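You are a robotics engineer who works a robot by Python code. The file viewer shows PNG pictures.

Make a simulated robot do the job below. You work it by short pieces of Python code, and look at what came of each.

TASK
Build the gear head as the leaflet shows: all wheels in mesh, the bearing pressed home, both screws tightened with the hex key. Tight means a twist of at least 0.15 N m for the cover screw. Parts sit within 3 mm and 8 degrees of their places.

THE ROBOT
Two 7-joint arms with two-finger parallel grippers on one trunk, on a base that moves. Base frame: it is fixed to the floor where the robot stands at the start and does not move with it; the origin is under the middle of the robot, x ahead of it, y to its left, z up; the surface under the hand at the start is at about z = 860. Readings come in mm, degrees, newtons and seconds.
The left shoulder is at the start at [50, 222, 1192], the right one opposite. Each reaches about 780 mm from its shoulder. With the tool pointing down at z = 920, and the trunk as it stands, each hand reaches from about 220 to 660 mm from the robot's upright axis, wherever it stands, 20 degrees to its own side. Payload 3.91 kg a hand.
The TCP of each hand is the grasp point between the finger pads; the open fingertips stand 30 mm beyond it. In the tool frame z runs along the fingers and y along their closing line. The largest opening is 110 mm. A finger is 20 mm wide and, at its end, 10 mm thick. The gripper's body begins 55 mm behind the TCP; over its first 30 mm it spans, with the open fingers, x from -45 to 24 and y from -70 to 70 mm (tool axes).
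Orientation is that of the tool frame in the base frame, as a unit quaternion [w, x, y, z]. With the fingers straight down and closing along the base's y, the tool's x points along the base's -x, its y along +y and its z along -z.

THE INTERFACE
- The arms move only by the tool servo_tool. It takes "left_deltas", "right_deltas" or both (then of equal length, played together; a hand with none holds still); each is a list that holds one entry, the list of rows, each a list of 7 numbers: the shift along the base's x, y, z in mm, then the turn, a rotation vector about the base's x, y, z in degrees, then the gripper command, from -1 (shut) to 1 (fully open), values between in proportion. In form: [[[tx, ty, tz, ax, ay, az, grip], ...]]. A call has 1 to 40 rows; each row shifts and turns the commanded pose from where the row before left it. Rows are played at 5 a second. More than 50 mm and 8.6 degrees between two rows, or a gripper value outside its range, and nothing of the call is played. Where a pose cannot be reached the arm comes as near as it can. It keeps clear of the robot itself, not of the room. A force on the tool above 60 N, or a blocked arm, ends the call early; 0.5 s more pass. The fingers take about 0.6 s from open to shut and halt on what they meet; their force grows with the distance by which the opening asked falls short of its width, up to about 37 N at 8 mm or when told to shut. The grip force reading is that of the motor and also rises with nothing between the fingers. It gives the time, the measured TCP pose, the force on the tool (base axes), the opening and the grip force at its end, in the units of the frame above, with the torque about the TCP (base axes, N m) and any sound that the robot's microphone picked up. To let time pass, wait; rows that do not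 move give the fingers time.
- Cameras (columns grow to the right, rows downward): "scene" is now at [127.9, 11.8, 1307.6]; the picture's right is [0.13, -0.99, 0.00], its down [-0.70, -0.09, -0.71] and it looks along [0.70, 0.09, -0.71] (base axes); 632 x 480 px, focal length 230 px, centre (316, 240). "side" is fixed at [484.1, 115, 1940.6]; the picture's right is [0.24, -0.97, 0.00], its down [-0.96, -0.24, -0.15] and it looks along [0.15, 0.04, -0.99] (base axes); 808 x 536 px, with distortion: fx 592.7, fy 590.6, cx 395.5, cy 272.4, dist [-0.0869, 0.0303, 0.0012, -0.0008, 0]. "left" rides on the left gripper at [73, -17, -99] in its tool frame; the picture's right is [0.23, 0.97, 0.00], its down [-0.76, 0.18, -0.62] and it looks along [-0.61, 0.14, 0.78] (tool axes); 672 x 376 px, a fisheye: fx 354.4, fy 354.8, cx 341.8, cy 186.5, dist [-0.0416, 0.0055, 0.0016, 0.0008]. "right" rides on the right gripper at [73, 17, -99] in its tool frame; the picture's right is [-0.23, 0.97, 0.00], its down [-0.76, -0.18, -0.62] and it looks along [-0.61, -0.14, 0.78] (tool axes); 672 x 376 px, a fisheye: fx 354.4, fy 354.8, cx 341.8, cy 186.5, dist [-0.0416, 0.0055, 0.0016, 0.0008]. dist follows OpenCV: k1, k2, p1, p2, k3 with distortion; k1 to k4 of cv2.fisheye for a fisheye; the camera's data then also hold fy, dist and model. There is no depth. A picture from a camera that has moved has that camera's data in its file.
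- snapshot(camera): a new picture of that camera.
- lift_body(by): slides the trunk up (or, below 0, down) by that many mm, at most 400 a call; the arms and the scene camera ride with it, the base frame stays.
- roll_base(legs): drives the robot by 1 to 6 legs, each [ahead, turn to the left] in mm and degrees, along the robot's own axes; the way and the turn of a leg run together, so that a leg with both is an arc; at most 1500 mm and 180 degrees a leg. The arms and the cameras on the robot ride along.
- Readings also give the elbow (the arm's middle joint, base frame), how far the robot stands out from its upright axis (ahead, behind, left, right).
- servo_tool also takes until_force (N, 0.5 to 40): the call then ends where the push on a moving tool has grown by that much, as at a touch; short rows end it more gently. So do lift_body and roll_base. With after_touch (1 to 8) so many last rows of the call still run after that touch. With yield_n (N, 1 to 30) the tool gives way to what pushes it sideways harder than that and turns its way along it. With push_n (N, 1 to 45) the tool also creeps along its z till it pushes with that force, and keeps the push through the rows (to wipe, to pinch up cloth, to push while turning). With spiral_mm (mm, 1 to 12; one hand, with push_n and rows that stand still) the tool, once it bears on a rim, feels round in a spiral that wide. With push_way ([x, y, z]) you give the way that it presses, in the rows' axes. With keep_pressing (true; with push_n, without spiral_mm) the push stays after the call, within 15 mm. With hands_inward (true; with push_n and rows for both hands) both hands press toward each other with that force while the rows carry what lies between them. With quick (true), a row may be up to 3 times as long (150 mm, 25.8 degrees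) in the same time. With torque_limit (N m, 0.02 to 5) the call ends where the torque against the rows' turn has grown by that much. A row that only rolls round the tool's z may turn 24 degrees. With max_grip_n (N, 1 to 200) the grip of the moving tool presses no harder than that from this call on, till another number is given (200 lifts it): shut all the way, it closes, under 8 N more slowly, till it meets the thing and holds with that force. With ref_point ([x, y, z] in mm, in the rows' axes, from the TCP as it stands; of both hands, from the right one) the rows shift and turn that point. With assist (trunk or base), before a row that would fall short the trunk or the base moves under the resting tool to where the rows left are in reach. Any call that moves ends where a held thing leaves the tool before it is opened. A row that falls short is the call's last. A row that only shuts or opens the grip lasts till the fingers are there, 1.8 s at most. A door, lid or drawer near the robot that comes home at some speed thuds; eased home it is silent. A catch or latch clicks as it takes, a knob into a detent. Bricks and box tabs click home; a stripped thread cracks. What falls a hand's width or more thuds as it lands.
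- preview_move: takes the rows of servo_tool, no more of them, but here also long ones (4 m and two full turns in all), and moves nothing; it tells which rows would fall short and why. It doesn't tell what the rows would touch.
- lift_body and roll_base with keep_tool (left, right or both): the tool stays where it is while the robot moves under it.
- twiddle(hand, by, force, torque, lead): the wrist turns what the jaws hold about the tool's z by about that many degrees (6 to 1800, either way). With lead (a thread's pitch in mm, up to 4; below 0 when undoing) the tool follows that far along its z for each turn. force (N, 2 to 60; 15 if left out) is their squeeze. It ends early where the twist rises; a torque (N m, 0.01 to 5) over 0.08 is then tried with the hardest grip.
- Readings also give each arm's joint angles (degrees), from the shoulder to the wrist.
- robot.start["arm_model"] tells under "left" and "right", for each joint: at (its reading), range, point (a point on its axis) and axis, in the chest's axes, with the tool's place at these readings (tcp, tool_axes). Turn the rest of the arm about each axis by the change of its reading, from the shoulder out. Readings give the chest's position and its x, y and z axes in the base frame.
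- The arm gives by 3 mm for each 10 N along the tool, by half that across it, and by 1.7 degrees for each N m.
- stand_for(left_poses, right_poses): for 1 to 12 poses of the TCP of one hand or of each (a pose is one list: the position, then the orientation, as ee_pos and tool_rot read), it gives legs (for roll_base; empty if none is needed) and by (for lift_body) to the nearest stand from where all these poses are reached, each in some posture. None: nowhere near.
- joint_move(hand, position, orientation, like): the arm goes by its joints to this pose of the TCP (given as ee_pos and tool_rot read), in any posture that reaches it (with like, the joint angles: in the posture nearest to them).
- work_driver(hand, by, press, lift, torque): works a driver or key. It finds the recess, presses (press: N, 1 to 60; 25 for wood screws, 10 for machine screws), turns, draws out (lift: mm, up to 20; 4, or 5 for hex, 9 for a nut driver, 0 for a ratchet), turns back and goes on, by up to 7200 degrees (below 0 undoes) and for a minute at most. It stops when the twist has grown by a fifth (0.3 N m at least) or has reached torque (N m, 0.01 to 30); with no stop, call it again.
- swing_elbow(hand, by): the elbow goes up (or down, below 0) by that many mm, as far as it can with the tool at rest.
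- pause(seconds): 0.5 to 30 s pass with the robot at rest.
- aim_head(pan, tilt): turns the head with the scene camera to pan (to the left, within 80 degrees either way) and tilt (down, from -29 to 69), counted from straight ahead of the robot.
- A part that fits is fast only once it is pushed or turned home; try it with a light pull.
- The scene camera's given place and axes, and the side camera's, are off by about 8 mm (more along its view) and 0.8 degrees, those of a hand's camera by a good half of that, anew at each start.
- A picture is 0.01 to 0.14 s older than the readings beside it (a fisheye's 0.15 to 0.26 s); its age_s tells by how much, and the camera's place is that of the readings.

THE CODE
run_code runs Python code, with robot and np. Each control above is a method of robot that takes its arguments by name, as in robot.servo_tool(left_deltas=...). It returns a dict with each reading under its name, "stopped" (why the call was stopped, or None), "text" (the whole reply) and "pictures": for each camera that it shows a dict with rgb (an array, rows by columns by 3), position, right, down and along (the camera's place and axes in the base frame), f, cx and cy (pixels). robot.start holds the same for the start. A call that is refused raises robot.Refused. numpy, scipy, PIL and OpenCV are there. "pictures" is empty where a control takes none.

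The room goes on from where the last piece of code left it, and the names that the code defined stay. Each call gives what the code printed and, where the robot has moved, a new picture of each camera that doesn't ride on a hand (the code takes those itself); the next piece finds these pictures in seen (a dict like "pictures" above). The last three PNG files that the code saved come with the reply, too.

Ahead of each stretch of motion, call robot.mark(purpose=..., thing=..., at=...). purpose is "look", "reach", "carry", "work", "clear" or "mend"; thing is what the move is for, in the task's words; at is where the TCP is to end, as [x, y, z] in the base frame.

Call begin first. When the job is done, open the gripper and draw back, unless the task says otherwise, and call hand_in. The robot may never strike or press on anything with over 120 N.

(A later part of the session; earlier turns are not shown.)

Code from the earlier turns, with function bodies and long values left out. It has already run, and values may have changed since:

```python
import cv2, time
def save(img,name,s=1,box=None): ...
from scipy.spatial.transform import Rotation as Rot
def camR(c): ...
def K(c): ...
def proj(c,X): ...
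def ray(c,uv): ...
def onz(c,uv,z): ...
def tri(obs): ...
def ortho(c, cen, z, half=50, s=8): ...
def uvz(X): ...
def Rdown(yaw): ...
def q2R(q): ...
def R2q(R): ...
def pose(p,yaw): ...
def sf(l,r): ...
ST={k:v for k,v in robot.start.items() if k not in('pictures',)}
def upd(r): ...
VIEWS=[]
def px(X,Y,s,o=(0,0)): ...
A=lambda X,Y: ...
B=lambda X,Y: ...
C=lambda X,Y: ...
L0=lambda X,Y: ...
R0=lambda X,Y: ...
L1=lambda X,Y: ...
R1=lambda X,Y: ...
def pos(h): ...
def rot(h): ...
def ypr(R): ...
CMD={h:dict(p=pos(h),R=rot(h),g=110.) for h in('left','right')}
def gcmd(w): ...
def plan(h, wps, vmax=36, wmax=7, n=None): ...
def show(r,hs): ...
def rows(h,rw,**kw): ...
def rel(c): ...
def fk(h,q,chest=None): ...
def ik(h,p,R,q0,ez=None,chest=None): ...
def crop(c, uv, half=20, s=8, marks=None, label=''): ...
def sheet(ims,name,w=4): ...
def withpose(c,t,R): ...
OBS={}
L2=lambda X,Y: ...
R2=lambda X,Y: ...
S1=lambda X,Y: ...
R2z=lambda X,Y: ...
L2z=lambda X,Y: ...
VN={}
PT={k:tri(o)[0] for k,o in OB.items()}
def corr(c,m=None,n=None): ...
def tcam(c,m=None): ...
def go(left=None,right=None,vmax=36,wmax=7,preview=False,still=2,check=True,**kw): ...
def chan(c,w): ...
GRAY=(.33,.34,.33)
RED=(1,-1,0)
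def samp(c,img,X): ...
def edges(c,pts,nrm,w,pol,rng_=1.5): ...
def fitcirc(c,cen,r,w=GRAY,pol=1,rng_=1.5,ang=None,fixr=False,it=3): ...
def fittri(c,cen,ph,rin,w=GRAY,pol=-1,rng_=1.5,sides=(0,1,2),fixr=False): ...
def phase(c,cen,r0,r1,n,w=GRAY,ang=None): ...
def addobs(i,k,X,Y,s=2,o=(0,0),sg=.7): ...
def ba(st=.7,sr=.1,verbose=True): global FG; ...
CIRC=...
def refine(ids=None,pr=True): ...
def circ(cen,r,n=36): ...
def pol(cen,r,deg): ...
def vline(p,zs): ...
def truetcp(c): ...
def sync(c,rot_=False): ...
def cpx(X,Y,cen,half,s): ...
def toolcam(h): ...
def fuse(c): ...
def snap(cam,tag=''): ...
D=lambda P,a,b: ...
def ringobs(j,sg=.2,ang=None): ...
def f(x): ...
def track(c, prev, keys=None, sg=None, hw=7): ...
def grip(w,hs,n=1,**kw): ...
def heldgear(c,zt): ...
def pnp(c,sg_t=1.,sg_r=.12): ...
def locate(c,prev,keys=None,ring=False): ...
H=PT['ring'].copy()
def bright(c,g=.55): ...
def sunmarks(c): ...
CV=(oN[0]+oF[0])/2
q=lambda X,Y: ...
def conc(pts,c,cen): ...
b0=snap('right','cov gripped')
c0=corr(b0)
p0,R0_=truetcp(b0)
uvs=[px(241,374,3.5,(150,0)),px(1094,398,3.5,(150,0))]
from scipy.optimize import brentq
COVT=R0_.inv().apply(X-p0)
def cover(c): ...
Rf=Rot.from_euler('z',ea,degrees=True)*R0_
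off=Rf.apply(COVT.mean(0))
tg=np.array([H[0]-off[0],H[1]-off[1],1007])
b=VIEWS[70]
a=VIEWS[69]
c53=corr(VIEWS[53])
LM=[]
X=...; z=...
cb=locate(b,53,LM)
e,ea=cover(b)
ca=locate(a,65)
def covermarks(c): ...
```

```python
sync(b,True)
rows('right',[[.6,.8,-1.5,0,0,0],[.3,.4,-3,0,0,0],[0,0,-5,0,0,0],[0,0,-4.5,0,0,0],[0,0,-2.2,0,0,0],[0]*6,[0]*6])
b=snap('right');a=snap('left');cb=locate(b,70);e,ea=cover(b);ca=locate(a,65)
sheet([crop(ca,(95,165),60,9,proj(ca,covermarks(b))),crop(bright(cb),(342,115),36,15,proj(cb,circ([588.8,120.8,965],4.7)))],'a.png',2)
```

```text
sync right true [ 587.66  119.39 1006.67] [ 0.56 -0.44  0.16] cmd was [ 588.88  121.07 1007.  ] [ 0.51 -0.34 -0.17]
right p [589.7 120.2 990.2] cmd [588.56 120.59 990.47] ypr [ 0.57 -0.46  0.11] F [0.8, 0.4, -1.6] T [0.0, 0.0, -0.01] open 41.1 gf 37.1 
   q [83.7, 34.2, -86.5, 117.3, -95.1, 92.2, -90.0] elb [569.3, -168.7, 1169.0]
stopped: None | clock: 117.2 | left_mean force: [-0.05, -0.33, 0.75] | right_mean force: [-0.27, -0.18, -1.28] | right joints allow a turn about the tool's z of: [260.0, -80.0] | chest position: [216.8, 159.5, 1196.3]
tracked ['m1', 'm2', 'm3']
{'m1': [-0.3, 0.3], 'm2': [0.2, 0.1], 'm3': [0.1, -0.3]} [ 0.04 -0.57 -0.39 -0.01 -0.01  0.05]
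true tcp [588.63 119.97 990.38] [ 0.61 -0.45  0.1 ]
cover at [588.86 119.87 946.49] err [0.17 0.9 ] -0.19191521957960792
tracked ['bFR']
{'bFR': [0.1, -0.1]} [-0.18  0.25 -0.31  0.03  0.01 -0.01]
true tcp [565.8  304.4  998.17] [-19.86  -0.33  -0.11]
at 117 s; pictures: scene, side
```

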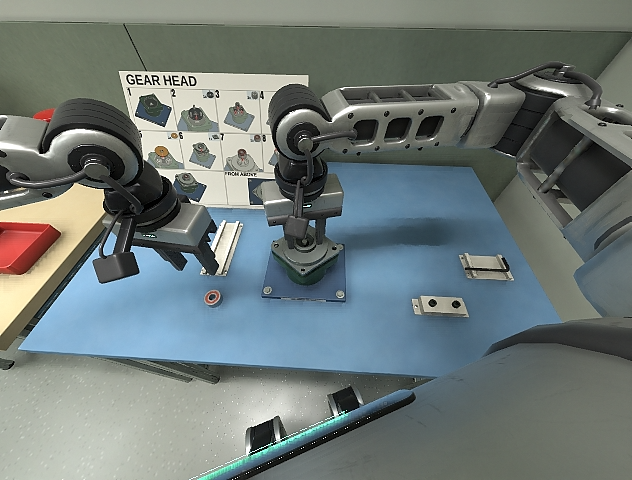

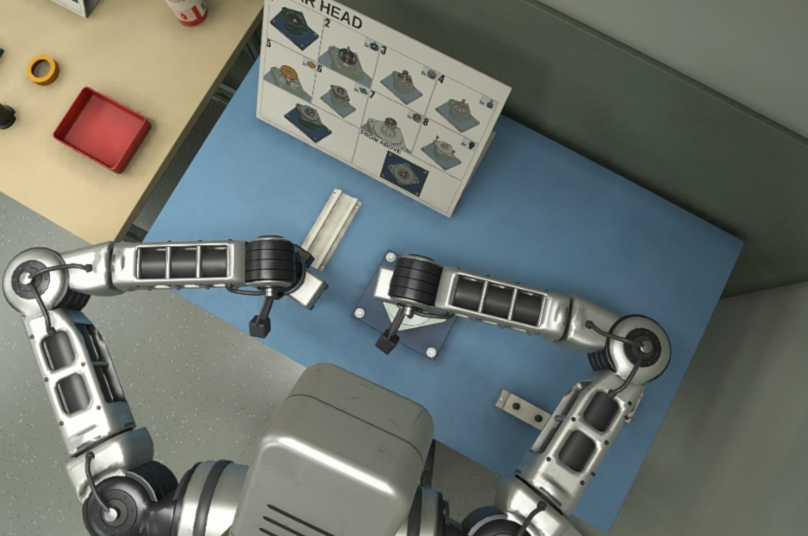

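View /workdir/runs/start0/a.png

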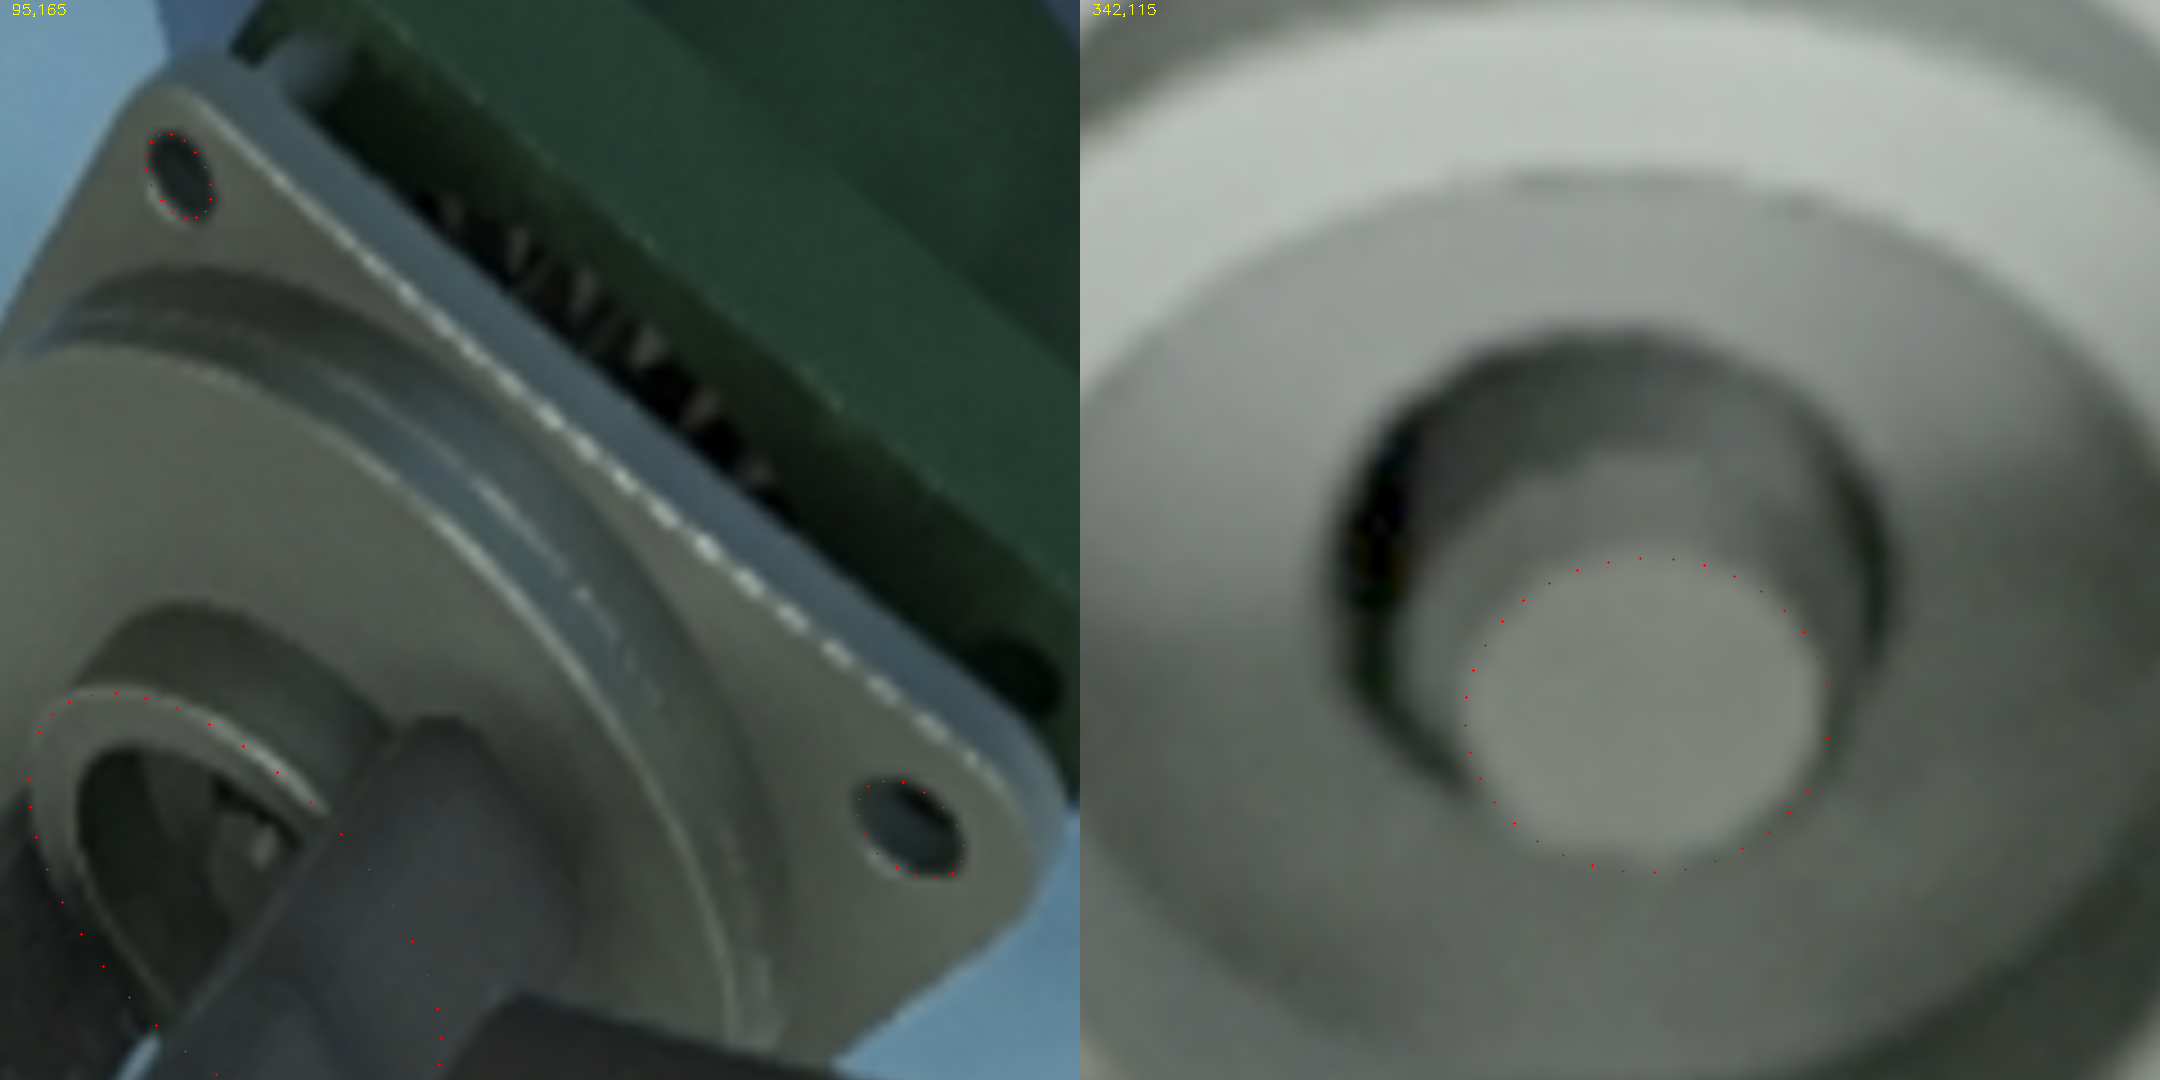

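```python
sync(b,True)
rows('right',[[0,.65,-.8,0,0,-.15]]+[[0,0,-1.1,0,0,0]]*13+[[0]*6]*2,until_force=7)
b=snap('right');a=snap('left');cb=locate(b,70);e,ea=cover(b);ca=locate(a,65)
sheet([crop(ca,(105,160),65,7),crop(bright(cb),(342,115),130,3.5) if 0 else cv2.resize(crop(bright(cb),(342,115),152,3),(910,910))],'a.png',2)
```

```text
sync right true [588.63 119.97 990.38] [ 0.61 -0.45  0.1 ] cmd was [588.56 120.59 990.47] [ 0.56 -0.44  0.16]
right p [588.3 121.4 978.4] cmd [588.3 121.4 978.4] ypr [ 0.57 -0.46 -0.12] F [-0.1, -0.1, -0.3] T [-0.1, 0.02, 0.0] open 41.1 gf 37.2 
   q [82.5, 33.8, -87.5, 116.7, -96.7, 91.4, -90.0] elb [569.6, -166.0, 1165.1]
stopped: stopped in row 16 (right hand): the force on the tool changed by as much as was asked; the commanded pose now lies on the row's line, as far along as the tool got | clock: 120.8 | left_mean force: [-0.04, 0.37, 0.05] | right_mean force: [-0.43, -0.73, 6.57] | right joints allow a turn about the tool's z of: [260.0, -80.0] | chest position: [216.6, 159.4, 1196.2] | stopped in row 16 (right hand): the force on the tool changed by as much as was asked; the commanded pose now lies on the row's line, as far along as the tool got
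tracked ['m3']
{'m3': [-0.0, -0.0]} [-0.21 -0.07 -0.17 -0.01  0.02  0.01]
true tcp [588.22 121.06 978.55] [ 0.55 -0.42 -0.16]
cover at [588.43 120.76 934.67] err [0.6  0.01] -0.1298096395841402
tracked ['bFR']
{'bFR': [0.2, -0.1]} [-0.05  0.34 -0.39  0.04  0.   -0.  ]
true tcp [565.74 304.51 998.13] [-19.86  -0.33  -0.1 ]
at 121 s; pictures: scene, side, a.png
```

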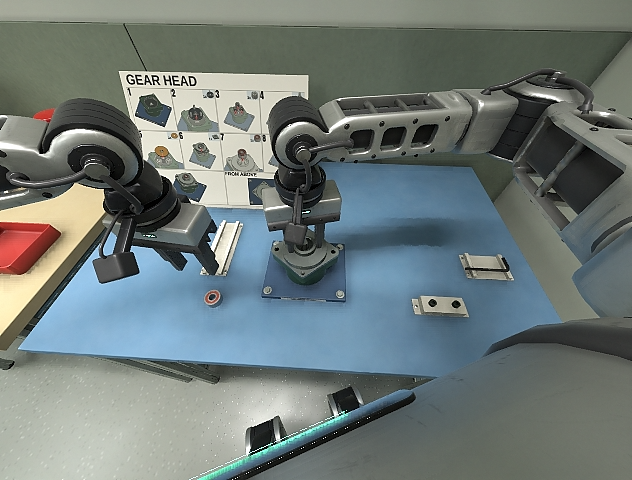

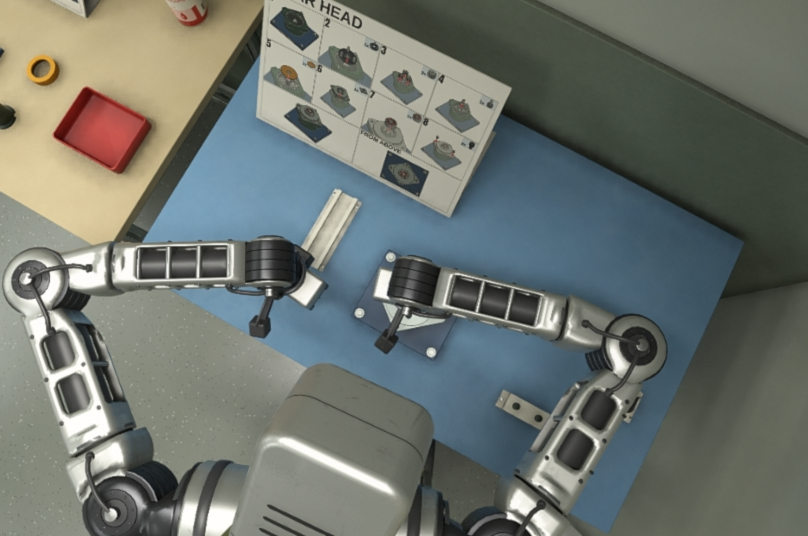

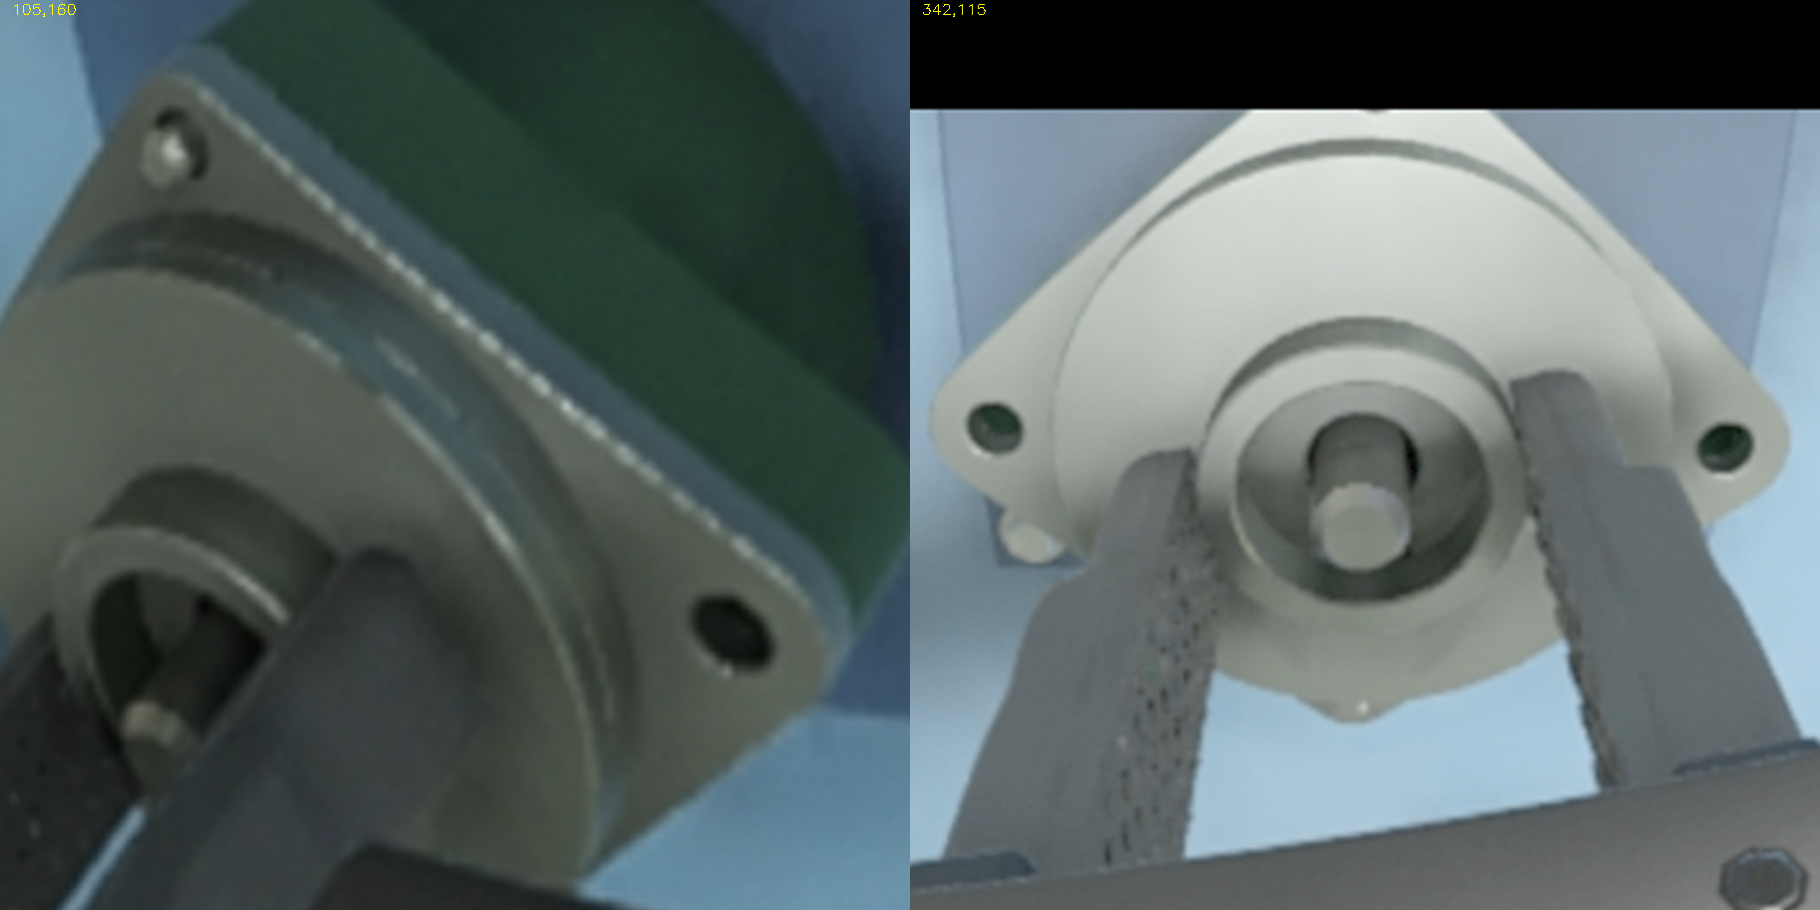

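```python
sync(b,True);sync(a,True)
robot.mark(purpose='clear',thing='cover',at=[588,121,1005])
rows('right',[[0,0,0,0,0,0,52],[0,0,1,0,0,0,52],[0,0,6,0,0,0,52],[0,0,10,0,0,0,52],[0,0,10,0,0,0,52]])
BE=PT['bea'].copy()
robot.mark(purpose='reach',thing='bearing',at=(BE+[0,0,22]).tolist())
go([(BE+[0,0,48],-20,46)],[((578,50,1010),0,40),((560,-72,1000),0,28)],vmax=30)
a=snap('left','bea pre');b=snap('right','cov in');print(a['id'])
cb=locate(b,24,['bBR']);ca=corr(a);o=fitcirc(ca,BE,12.5,RED,-1,2);print(o,BE,truetcp(a)[0],fitcirc(ca,o[0],16,GRAY,-1,1))
save(np.vstack([a['rgb'],b['rgb']]),'c.png',2)
```

```text
sync right true [588.22 121.06 978.55] [ 0.55 -0.42 -0.16] cmd was [588.3 121.4 978.4] [ 0.57 -0.46 -0.12]
sync left true [565.74 304.51 998.13] [-19.86  -0.33  -0.1 ] cmd was [ 565.  305. 1000.] [-20.   0.   0.]
right p [ 588.8  120.6 1006.8] cmd [ 588.22  121.06 1005.55] ypr [ 0.46 -0.46 -0.12] F [1.0, -0.4, 0.6] T [0.02, -0.02, 0.02] open 52.1 gf 0.1 
   q [85.3, 33.9, -85.0, 117.2, -92.8, 94.1, -89.7] elb [571.9, -163.2, 1176.1]
stopped: None | clock: 122.7 | right joints allow a turn about the tool's z of: [260.0, -80.0] | chest position: [216.7, 159.5, 1196.3]
left p [555.2 313.4 922.6] cmd [556.27 313.1  922.35] ypr [-19.81  -0.38  -0.17] F [0.6, -0.4, -0.1] T [0.0, 0.0, 0.01] open 46.1 gf 0.1 
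   q [82.4, 37.0, -98.6, 117.6, -101.8, 80.9, -125.7] elb [455.7, 581.2, 1163.6]
right p [ 561.3  -70.7 1001. ] cmd [ 560.  -72. 1000.] ypr [0.   0.   0.11] F [-0.3, 0.3, 0.4] T [0.02, -0.03, -0.03] open 28.9 gf 0.0 
   q [80.8, 76.7, -81.5, 134.1, -91.9, 91.0, -114.9] elb [424.0, -322.5, 1184.7]
stopped: None | clock: 125.0 | left_mean force: [-0.01, -0.33, -0.3] | right_mean force: [-0.31, 0.21, 0.01] | left joints allow a turn about the tool's z of: [40.0, -310.0] | right joints allow a turn about the tool's z of: [280.0, -50.0] | chest position: [216.7, 159.5, 1196.3]
75
tracked ['bBR']
{'bBR': [-0.4, 0.4]} [ 0.2  -0.25  0.02 -0.01 -0.01 -0.01]
true tcp [ 561.44  -70.69 1001.21] [-0.01  0.04  0.07]
(array([554.83, 313.02, 874.35]), 12.41, 0.068, 60) [556.27 313.1  874.35] [554.86 312.81 922.32] (array([555.22, 313.08, 874.35]), 16.05, 0.091, 42)
at 125 s; pictures: scene, side, c.png
```

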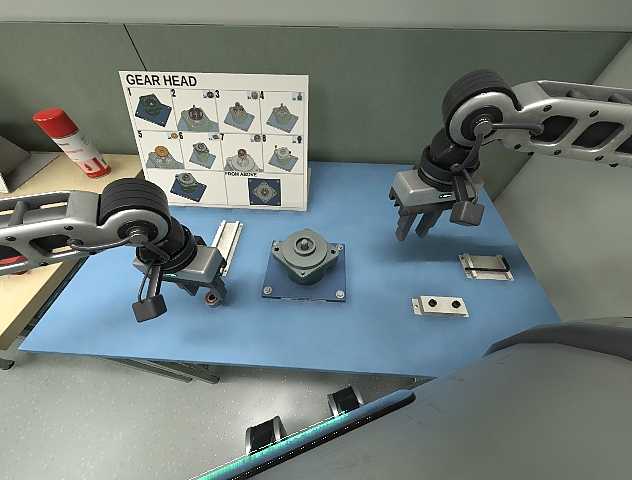

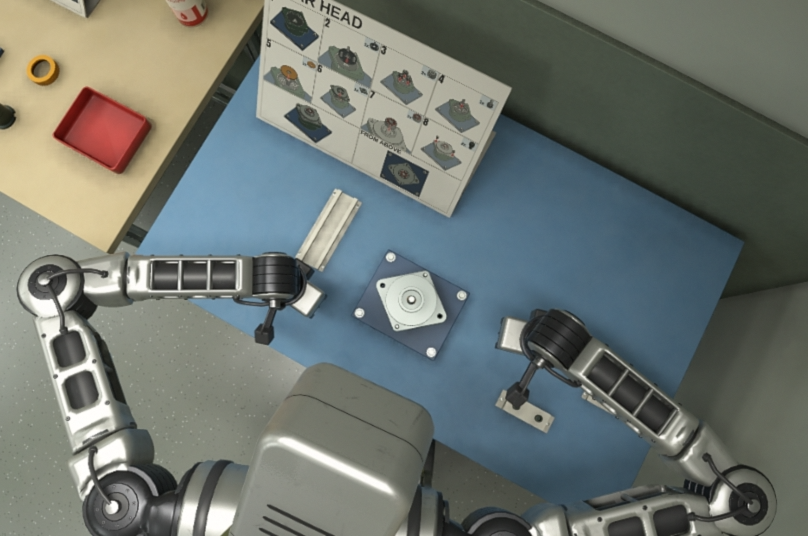

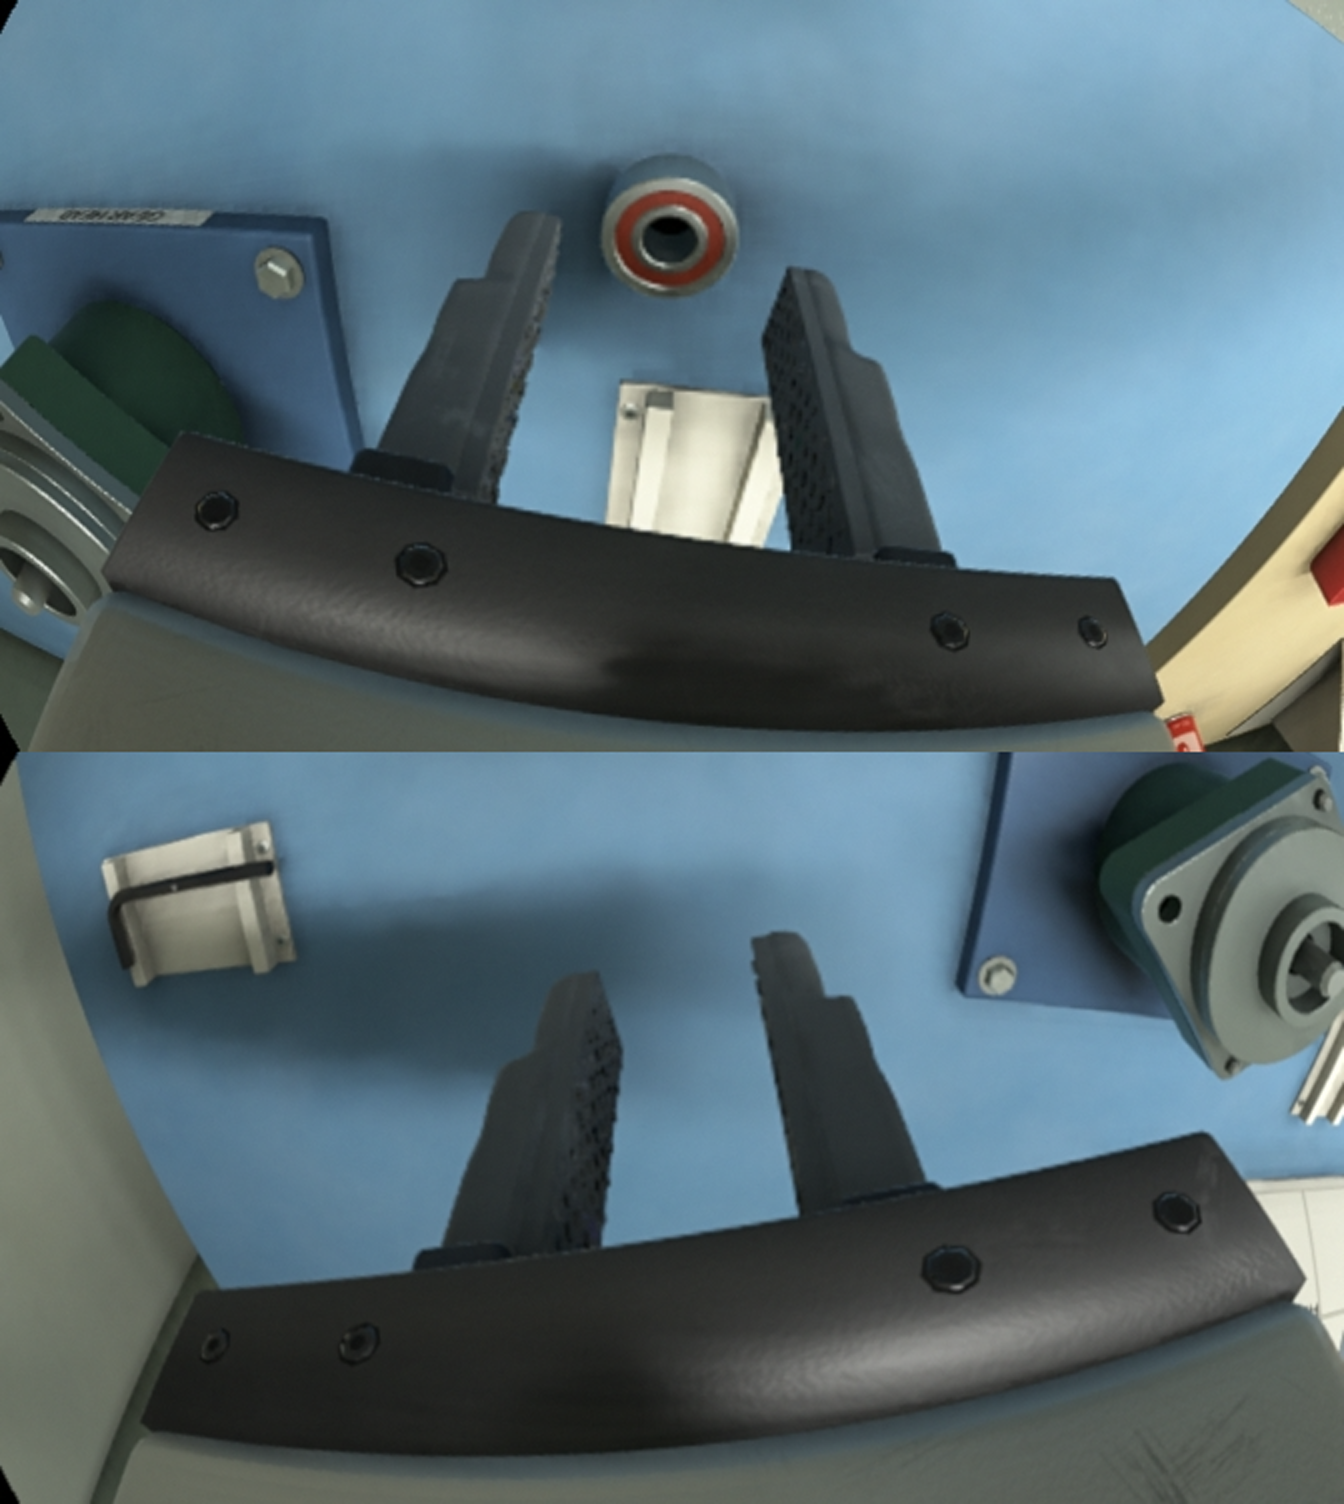

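```python
sync(a,True)
go([((554.9,313,896.3),-20,42)],vmax=12,still=1)
grip(0,['left'],max_grip_n=200)
assert 28<ST['left_opening']<34
a0=snap('left','bea gripped');p0,R0_=truetcp(a0);o=fitcirc(corr(a0),[p0[0],p0[1],874.35],12.5,RED,-1,2);print(p0,o)
BT=R0_.inv().apply(o[0]-p0);print(BT);sync(a0,True)
off=R0_.apply(BT);tg=np.array([588.8-off[0],120.7-off[1],985-off[2]])
robot.mark(purpose='carry',thing='bearing',at=[tg[0],tg[1],986])
go([(p0+[0,-2,45],None,None),((572,235,1010),None,None),(tg+[-2,15,12],None,None),(tg+[0,0,5],None,None),(tg,None,None)],vmax=28)
a=snap('left','bea over');b=snap('right');print(a['id'])
ca=locate(a,61,['bFL','bFR']);p,R=truetcp(a);print(p+R.apply(BT))
save(np.vstack([a['rgb'],b['rgb']]),'c.png',2)
sheet([crop(bright(ca),(332,120),125,6,proj(ca,np.vstack([circ([588.8,120.7,965],4.7),circ([*H[:2],956],21),circ([*PT['hL'][:2],934.5],4.5),circ([*PT['hR'][:2],934.5],4.5)])))],'a.png',1)
```

```text
sync left true [554.86 312.81 922.32] [-19.81  -0.34  -0.16] cmd was [556.27 313.1  922.35] [-20.   0.   0.]
left p [555.1 312.1 895.6] cmd [554.9 313.  896.3] ypr [-20.04   0.34  -0.06] F [0.3, 0.0, -0.6] T [0.0, 0.0, 0.0] open 43.3 gf 0.0 
   q [79.5, 35.8, -100.7, 115.3, -104.9, 78.9, -126.3] elb [460.0, 577.4, 1147.8]
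stopped: None | clock: 126.5 | left joints allow a turn about the tool's z of: [40.0, -310.0] | chest position: [216.7, 159.4, 1196.3]
left p [555.3 312.2 895.9] cmd [554.9 313.  896.3] ypr [-20.04   0.34  -0.06] F [0.7, -0.8, 0.5] T [0.0, -0.02, -0.01] open 30.6 gf 37.2 
   q [79.5, 35.9, -100.7, 115.2, -104.9, 78.9, -126.3] elb [460.0, 577.4, 1147.8]
stopped: None | clock: 127.5 | left_mean force: [-0.02, 0.25, 0.29] | right_mean force: [0.14, 0.02, -0.36] | left joints allow a turn about the tool's z of: [40.0, -310.0] | chest position: [216.7, 159.4, 1196.3]
[555.57 313.12 896.24] (array([555.58, 313.06, 874.35]), 12.51, 0.085, 60)
[-0.17 -0.04 21.89]
sync left true [555.57 313.12 896.24] [-20.06   0.37  -0.02] cmd was [554.9 313.  896.3] [-20.   0.   0.]
left p [ 589.3  122.  1007.9] cmd [ 588.79  120.75 1006.89] ypr [-20.15   0.36   0.05] F [-0.6, -0.1, -1.5] T [0.0, 0.01, -0.01] open 30.6 gf 37.3 
   q [91.0, -0.5, -90.9, 90.0, -88.8, 89.3, -117.5] elb [533.2, 405.7, 1201.2]
stopped: None | clock: 130.4 | left_mean force: [-0.34, -0.01, -0.68] | right_mean force: [0.19, -0.33, 0.19] | left joints allow a turn about the tool's z of: [50.0, -290.0] | chest position: [216.7, 159.4, 1196.4]
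78
tracked []
Traceback (most recent call last):
  File "code41", line 10, in locate
    track(c,prev,keys);pnp(c);refine([c['id']],pr=False);pnp(c);cc=corr(c)
                       ~~~^^^
  File "code41", line 8, in pnp
    s=least_squares(lambda n:np.r_[((proj(corr(c,None,n),X)-uv)/sg[:,None]).ravel(),n[:3]/sg_t,n[3:]/sg_r],np.zeros(6),loss='soft_l1',f_scale=2);VN[c['id']]=s.x
  File "code41", line 8, in <lambda>
    s=least_squares(lambda n:np.r_[((proj(corr(c,None,n),X)-uv)/sg[:,None]).ravel(),n[:3]/sg_t,n[3:]/sg_r],np.zeros(6),loss='soft_l1',f_scale=2);VN[c['id']]=s.x
                                     ~~~~^^^^^^^^^^^^^^^^^^
  File "code2", line 9, in proj
    q=(X-c['position'])@camR(c)
       ~^~~~~~~~~~~~~~
ValueError: operands could not be broadcast together with shapes (1,0) (3,)
at 130 s; pictures: scene, side
```

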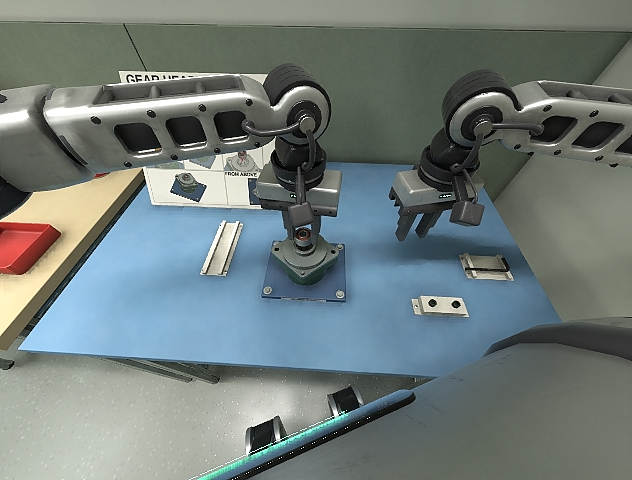

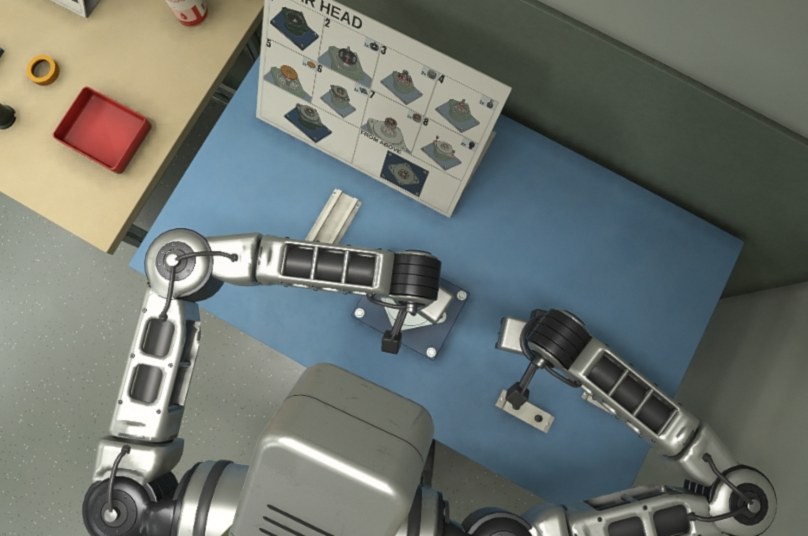

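```python
PT['cL']=np.array([*PT['hL'][:2],934.5]);PT['cR']=np.array([*PT['hR'][:2],934.5]);CIRC['cL']=CIRC['cR']=(4.5,GRAY,1)
def locc(c,keys=('cL','cR'),pr=True):
    for it in range(2):
        cc=corr(c)
        for k in keys:
            r,w,pl=CIRC[k];o=fitcirc(cc,PT[k],r,w,pl,2.2 if it==0 else 1.2)
            if o: OBS[(c['id'],k)]=(proj(cc,o[0])[0],.25)
            if it and pr: print(k,o,end=' ')
        pnp(c)
    p,R=truetcp(c);print('\ntrue tcp',p,ypr(R),VN[c['id']]);return corr(c)
ca=locc(a);p,R=truetcp(a);print(p+R.apply(BT),fitcirc(ca,p+R.apply(BT),12.5,RED,-1,2))
print('dome',fitcirc(ca,[*H[:2],946.5],42.4,GRAY,-1,1,ang=np.arange(90,250,3),fixr=True))
save(np.vstack([a['rgb'],b['rgb']]),'c.png',2)
sheet([crop(bright(ca),(332,120),125,6,proj(ca,np.vstack([circ([588.8,120.7,965],4.7),circ([*H[:2],956],21),circ(PT['cL'],4.5,16),circ(PT['cR'],4.5,16),PT['dF'],PT['dB']])))],'a.png',1)
```

```text
cL (array([602.65, 174.1 , 934.5 ]), 4.5, 0.107, 60) cR (array([575.37,  67.43, 934.5 ]), 4.54, 0.083, 60) 
true tcp [ 589.27  120.98 1008.03] [-20.35   0.31   0.08] [ 0.05 -0.91  0.18  0.02 -0.02 -0.2 ]
[589.31 120.96 986.14] (array([589.3 , 121.01, 986.14]), 12.49, 0.068, 60)
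dome (array([588.77, 120.89, 946.5 ]), 42.4, 0.087, 47)
at 130 s; pictures: c.png, a.png
```

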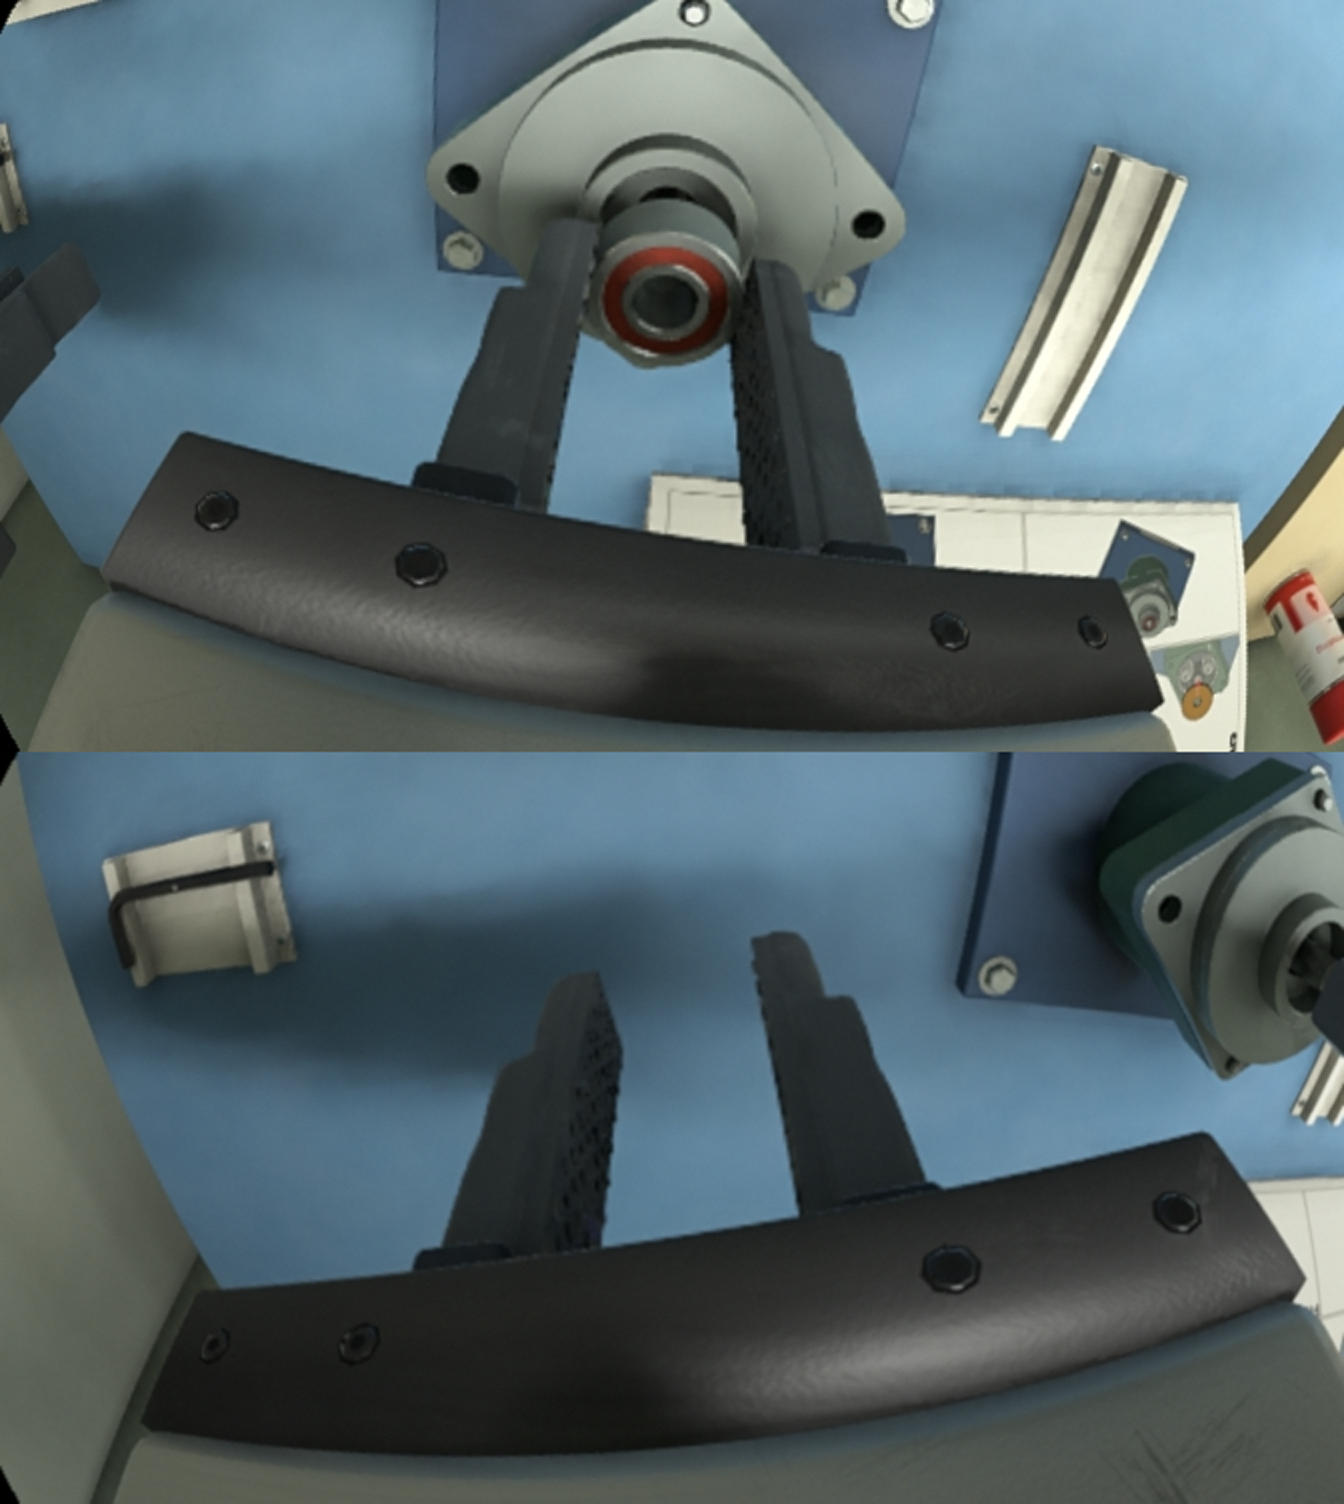

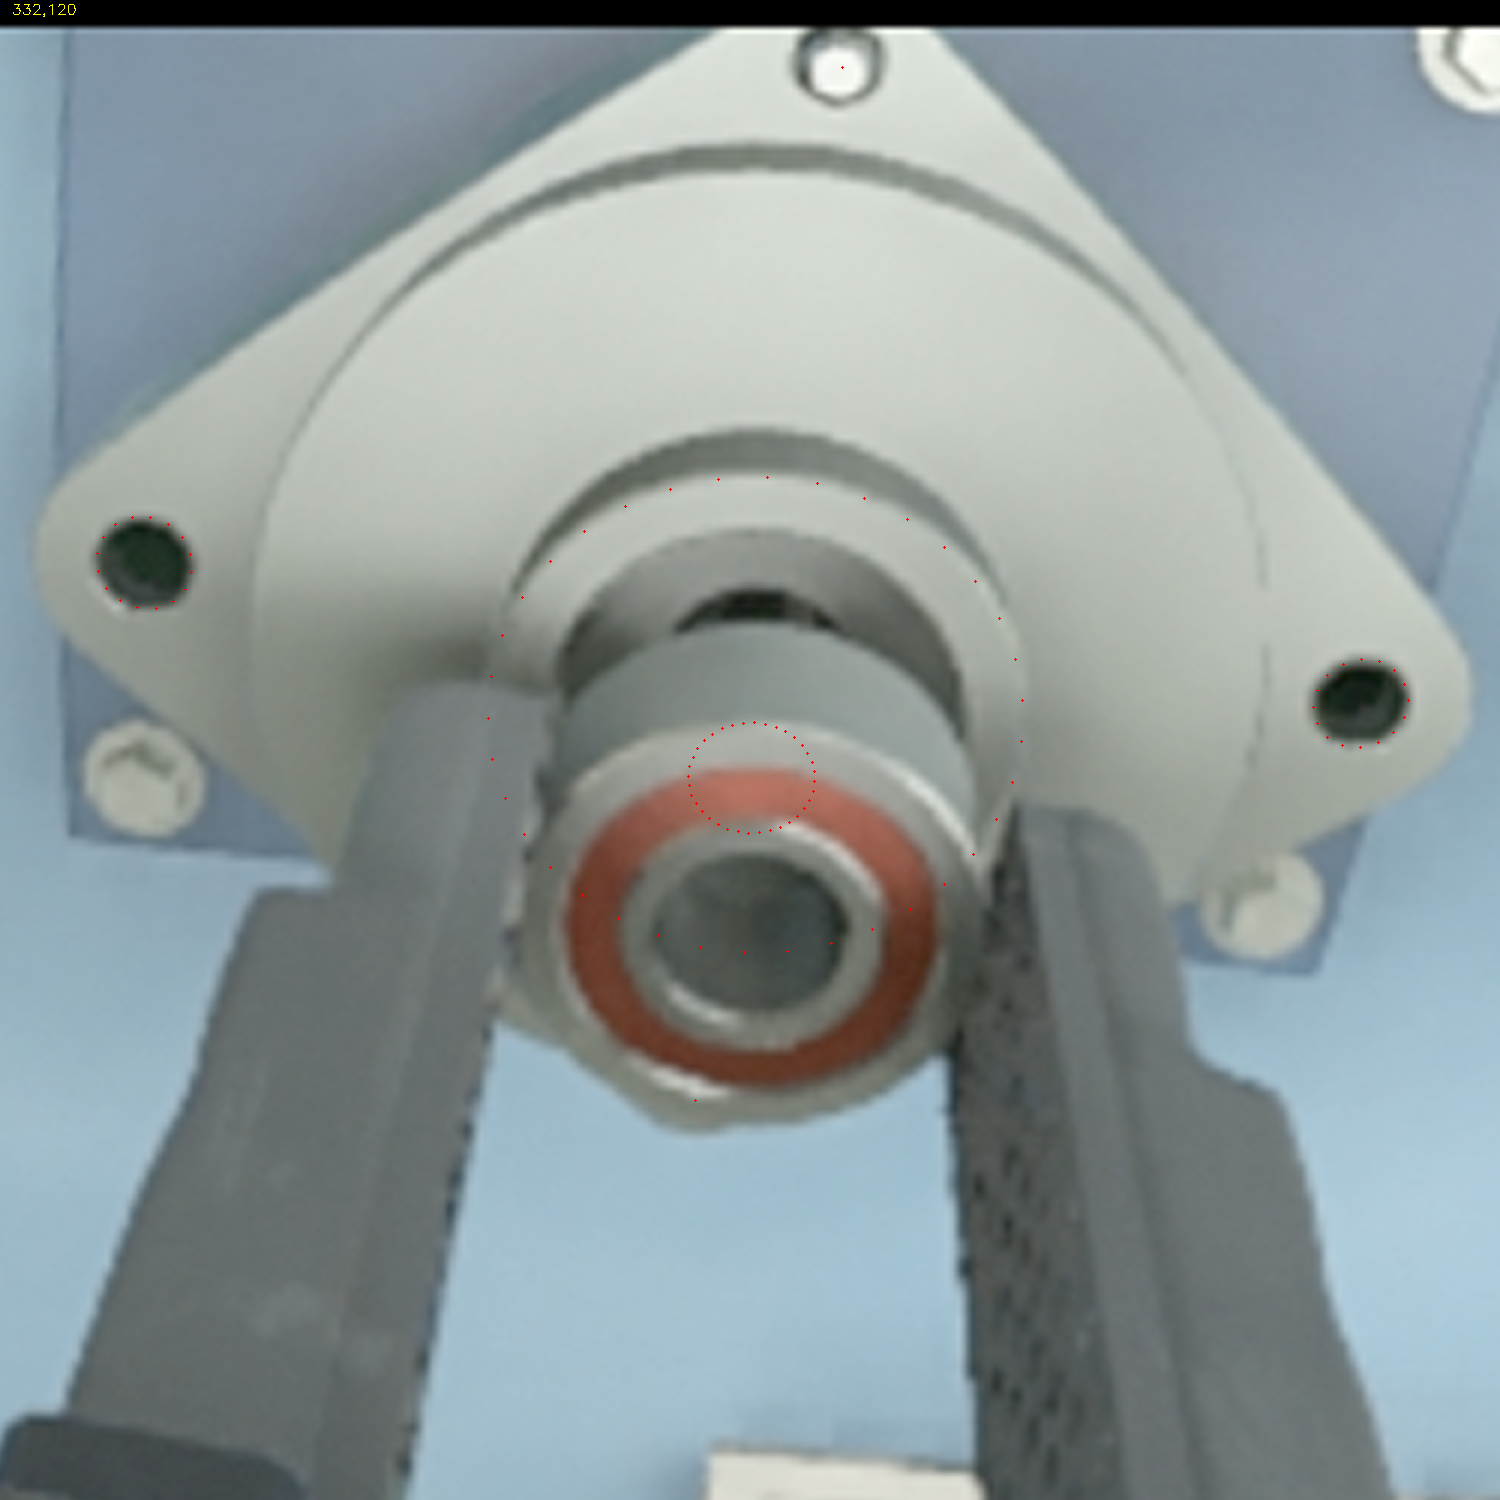

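```python
sync(a,True)
rows('left',[[-.3,-.15,-1.5,0,0,0],[0,0,-2,0,0,0]]+[[0,0,-1.2,0,0,0]]*15+[[0]*6]*2,until_force=7)
a=snap('left');b=snap('right');ca=locc(a);p,R=truetcp(a);print(p+R.apply(BT),fitcirc(ca,p+R.apply(BT),12.5,RED,-1,2))
sheet([crop(bright(ca),(332,140),75,6),crop(bright(b),(625,100),50,9)],'a.png',2)
```

```text
sync left true [ 589.27  120.98 1008.03] [-20.35   0.31   0.08] cmd was [ 588.79  120.75 1006.89] [-20.06   0.37  -0.02]
left p [587.9 119.4 986.8] cmd [588.97 120.83 986.53] ypr [-20.15   0.11  -0.02] F [2.4, 0.3, 3.1] T [-0.05, -0.07, 0.0] open 30.7 gf 37.0 
   q [89.1, -0.7, -92.7, 90.1, -90.9, 87.3, -117.1] elb [537.0, 405.3, 1193.5]
stopped: None | clock: 134.4 | left_mean force: [1.2, 0.1, 2.48] | right_mean force: [0.18, -0.28, 0.17] | left joints allow a turn about the tool's z of: [50.0, -290.0] | chest position: [216.8, 159.5, 1196.4]
cL (array([602.64, 174.07, 934.5 ]), 4.58, 0.081, 60) cR (array([575.36,  67.42, 934.5 ]), 4.61, 0.097, 60) 
true tcp [588.44 120.39 987.33] [-20.28   0.1    0.16] [ 0.49  0.77  0.39  0.11 -0.05 -0.16]
[588.56 120.37 965.44] (array([588.58, 120.45, 965.44]), 12.52, 0.115, 60)
at 134 s; pictures: scene, side, a.png
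```

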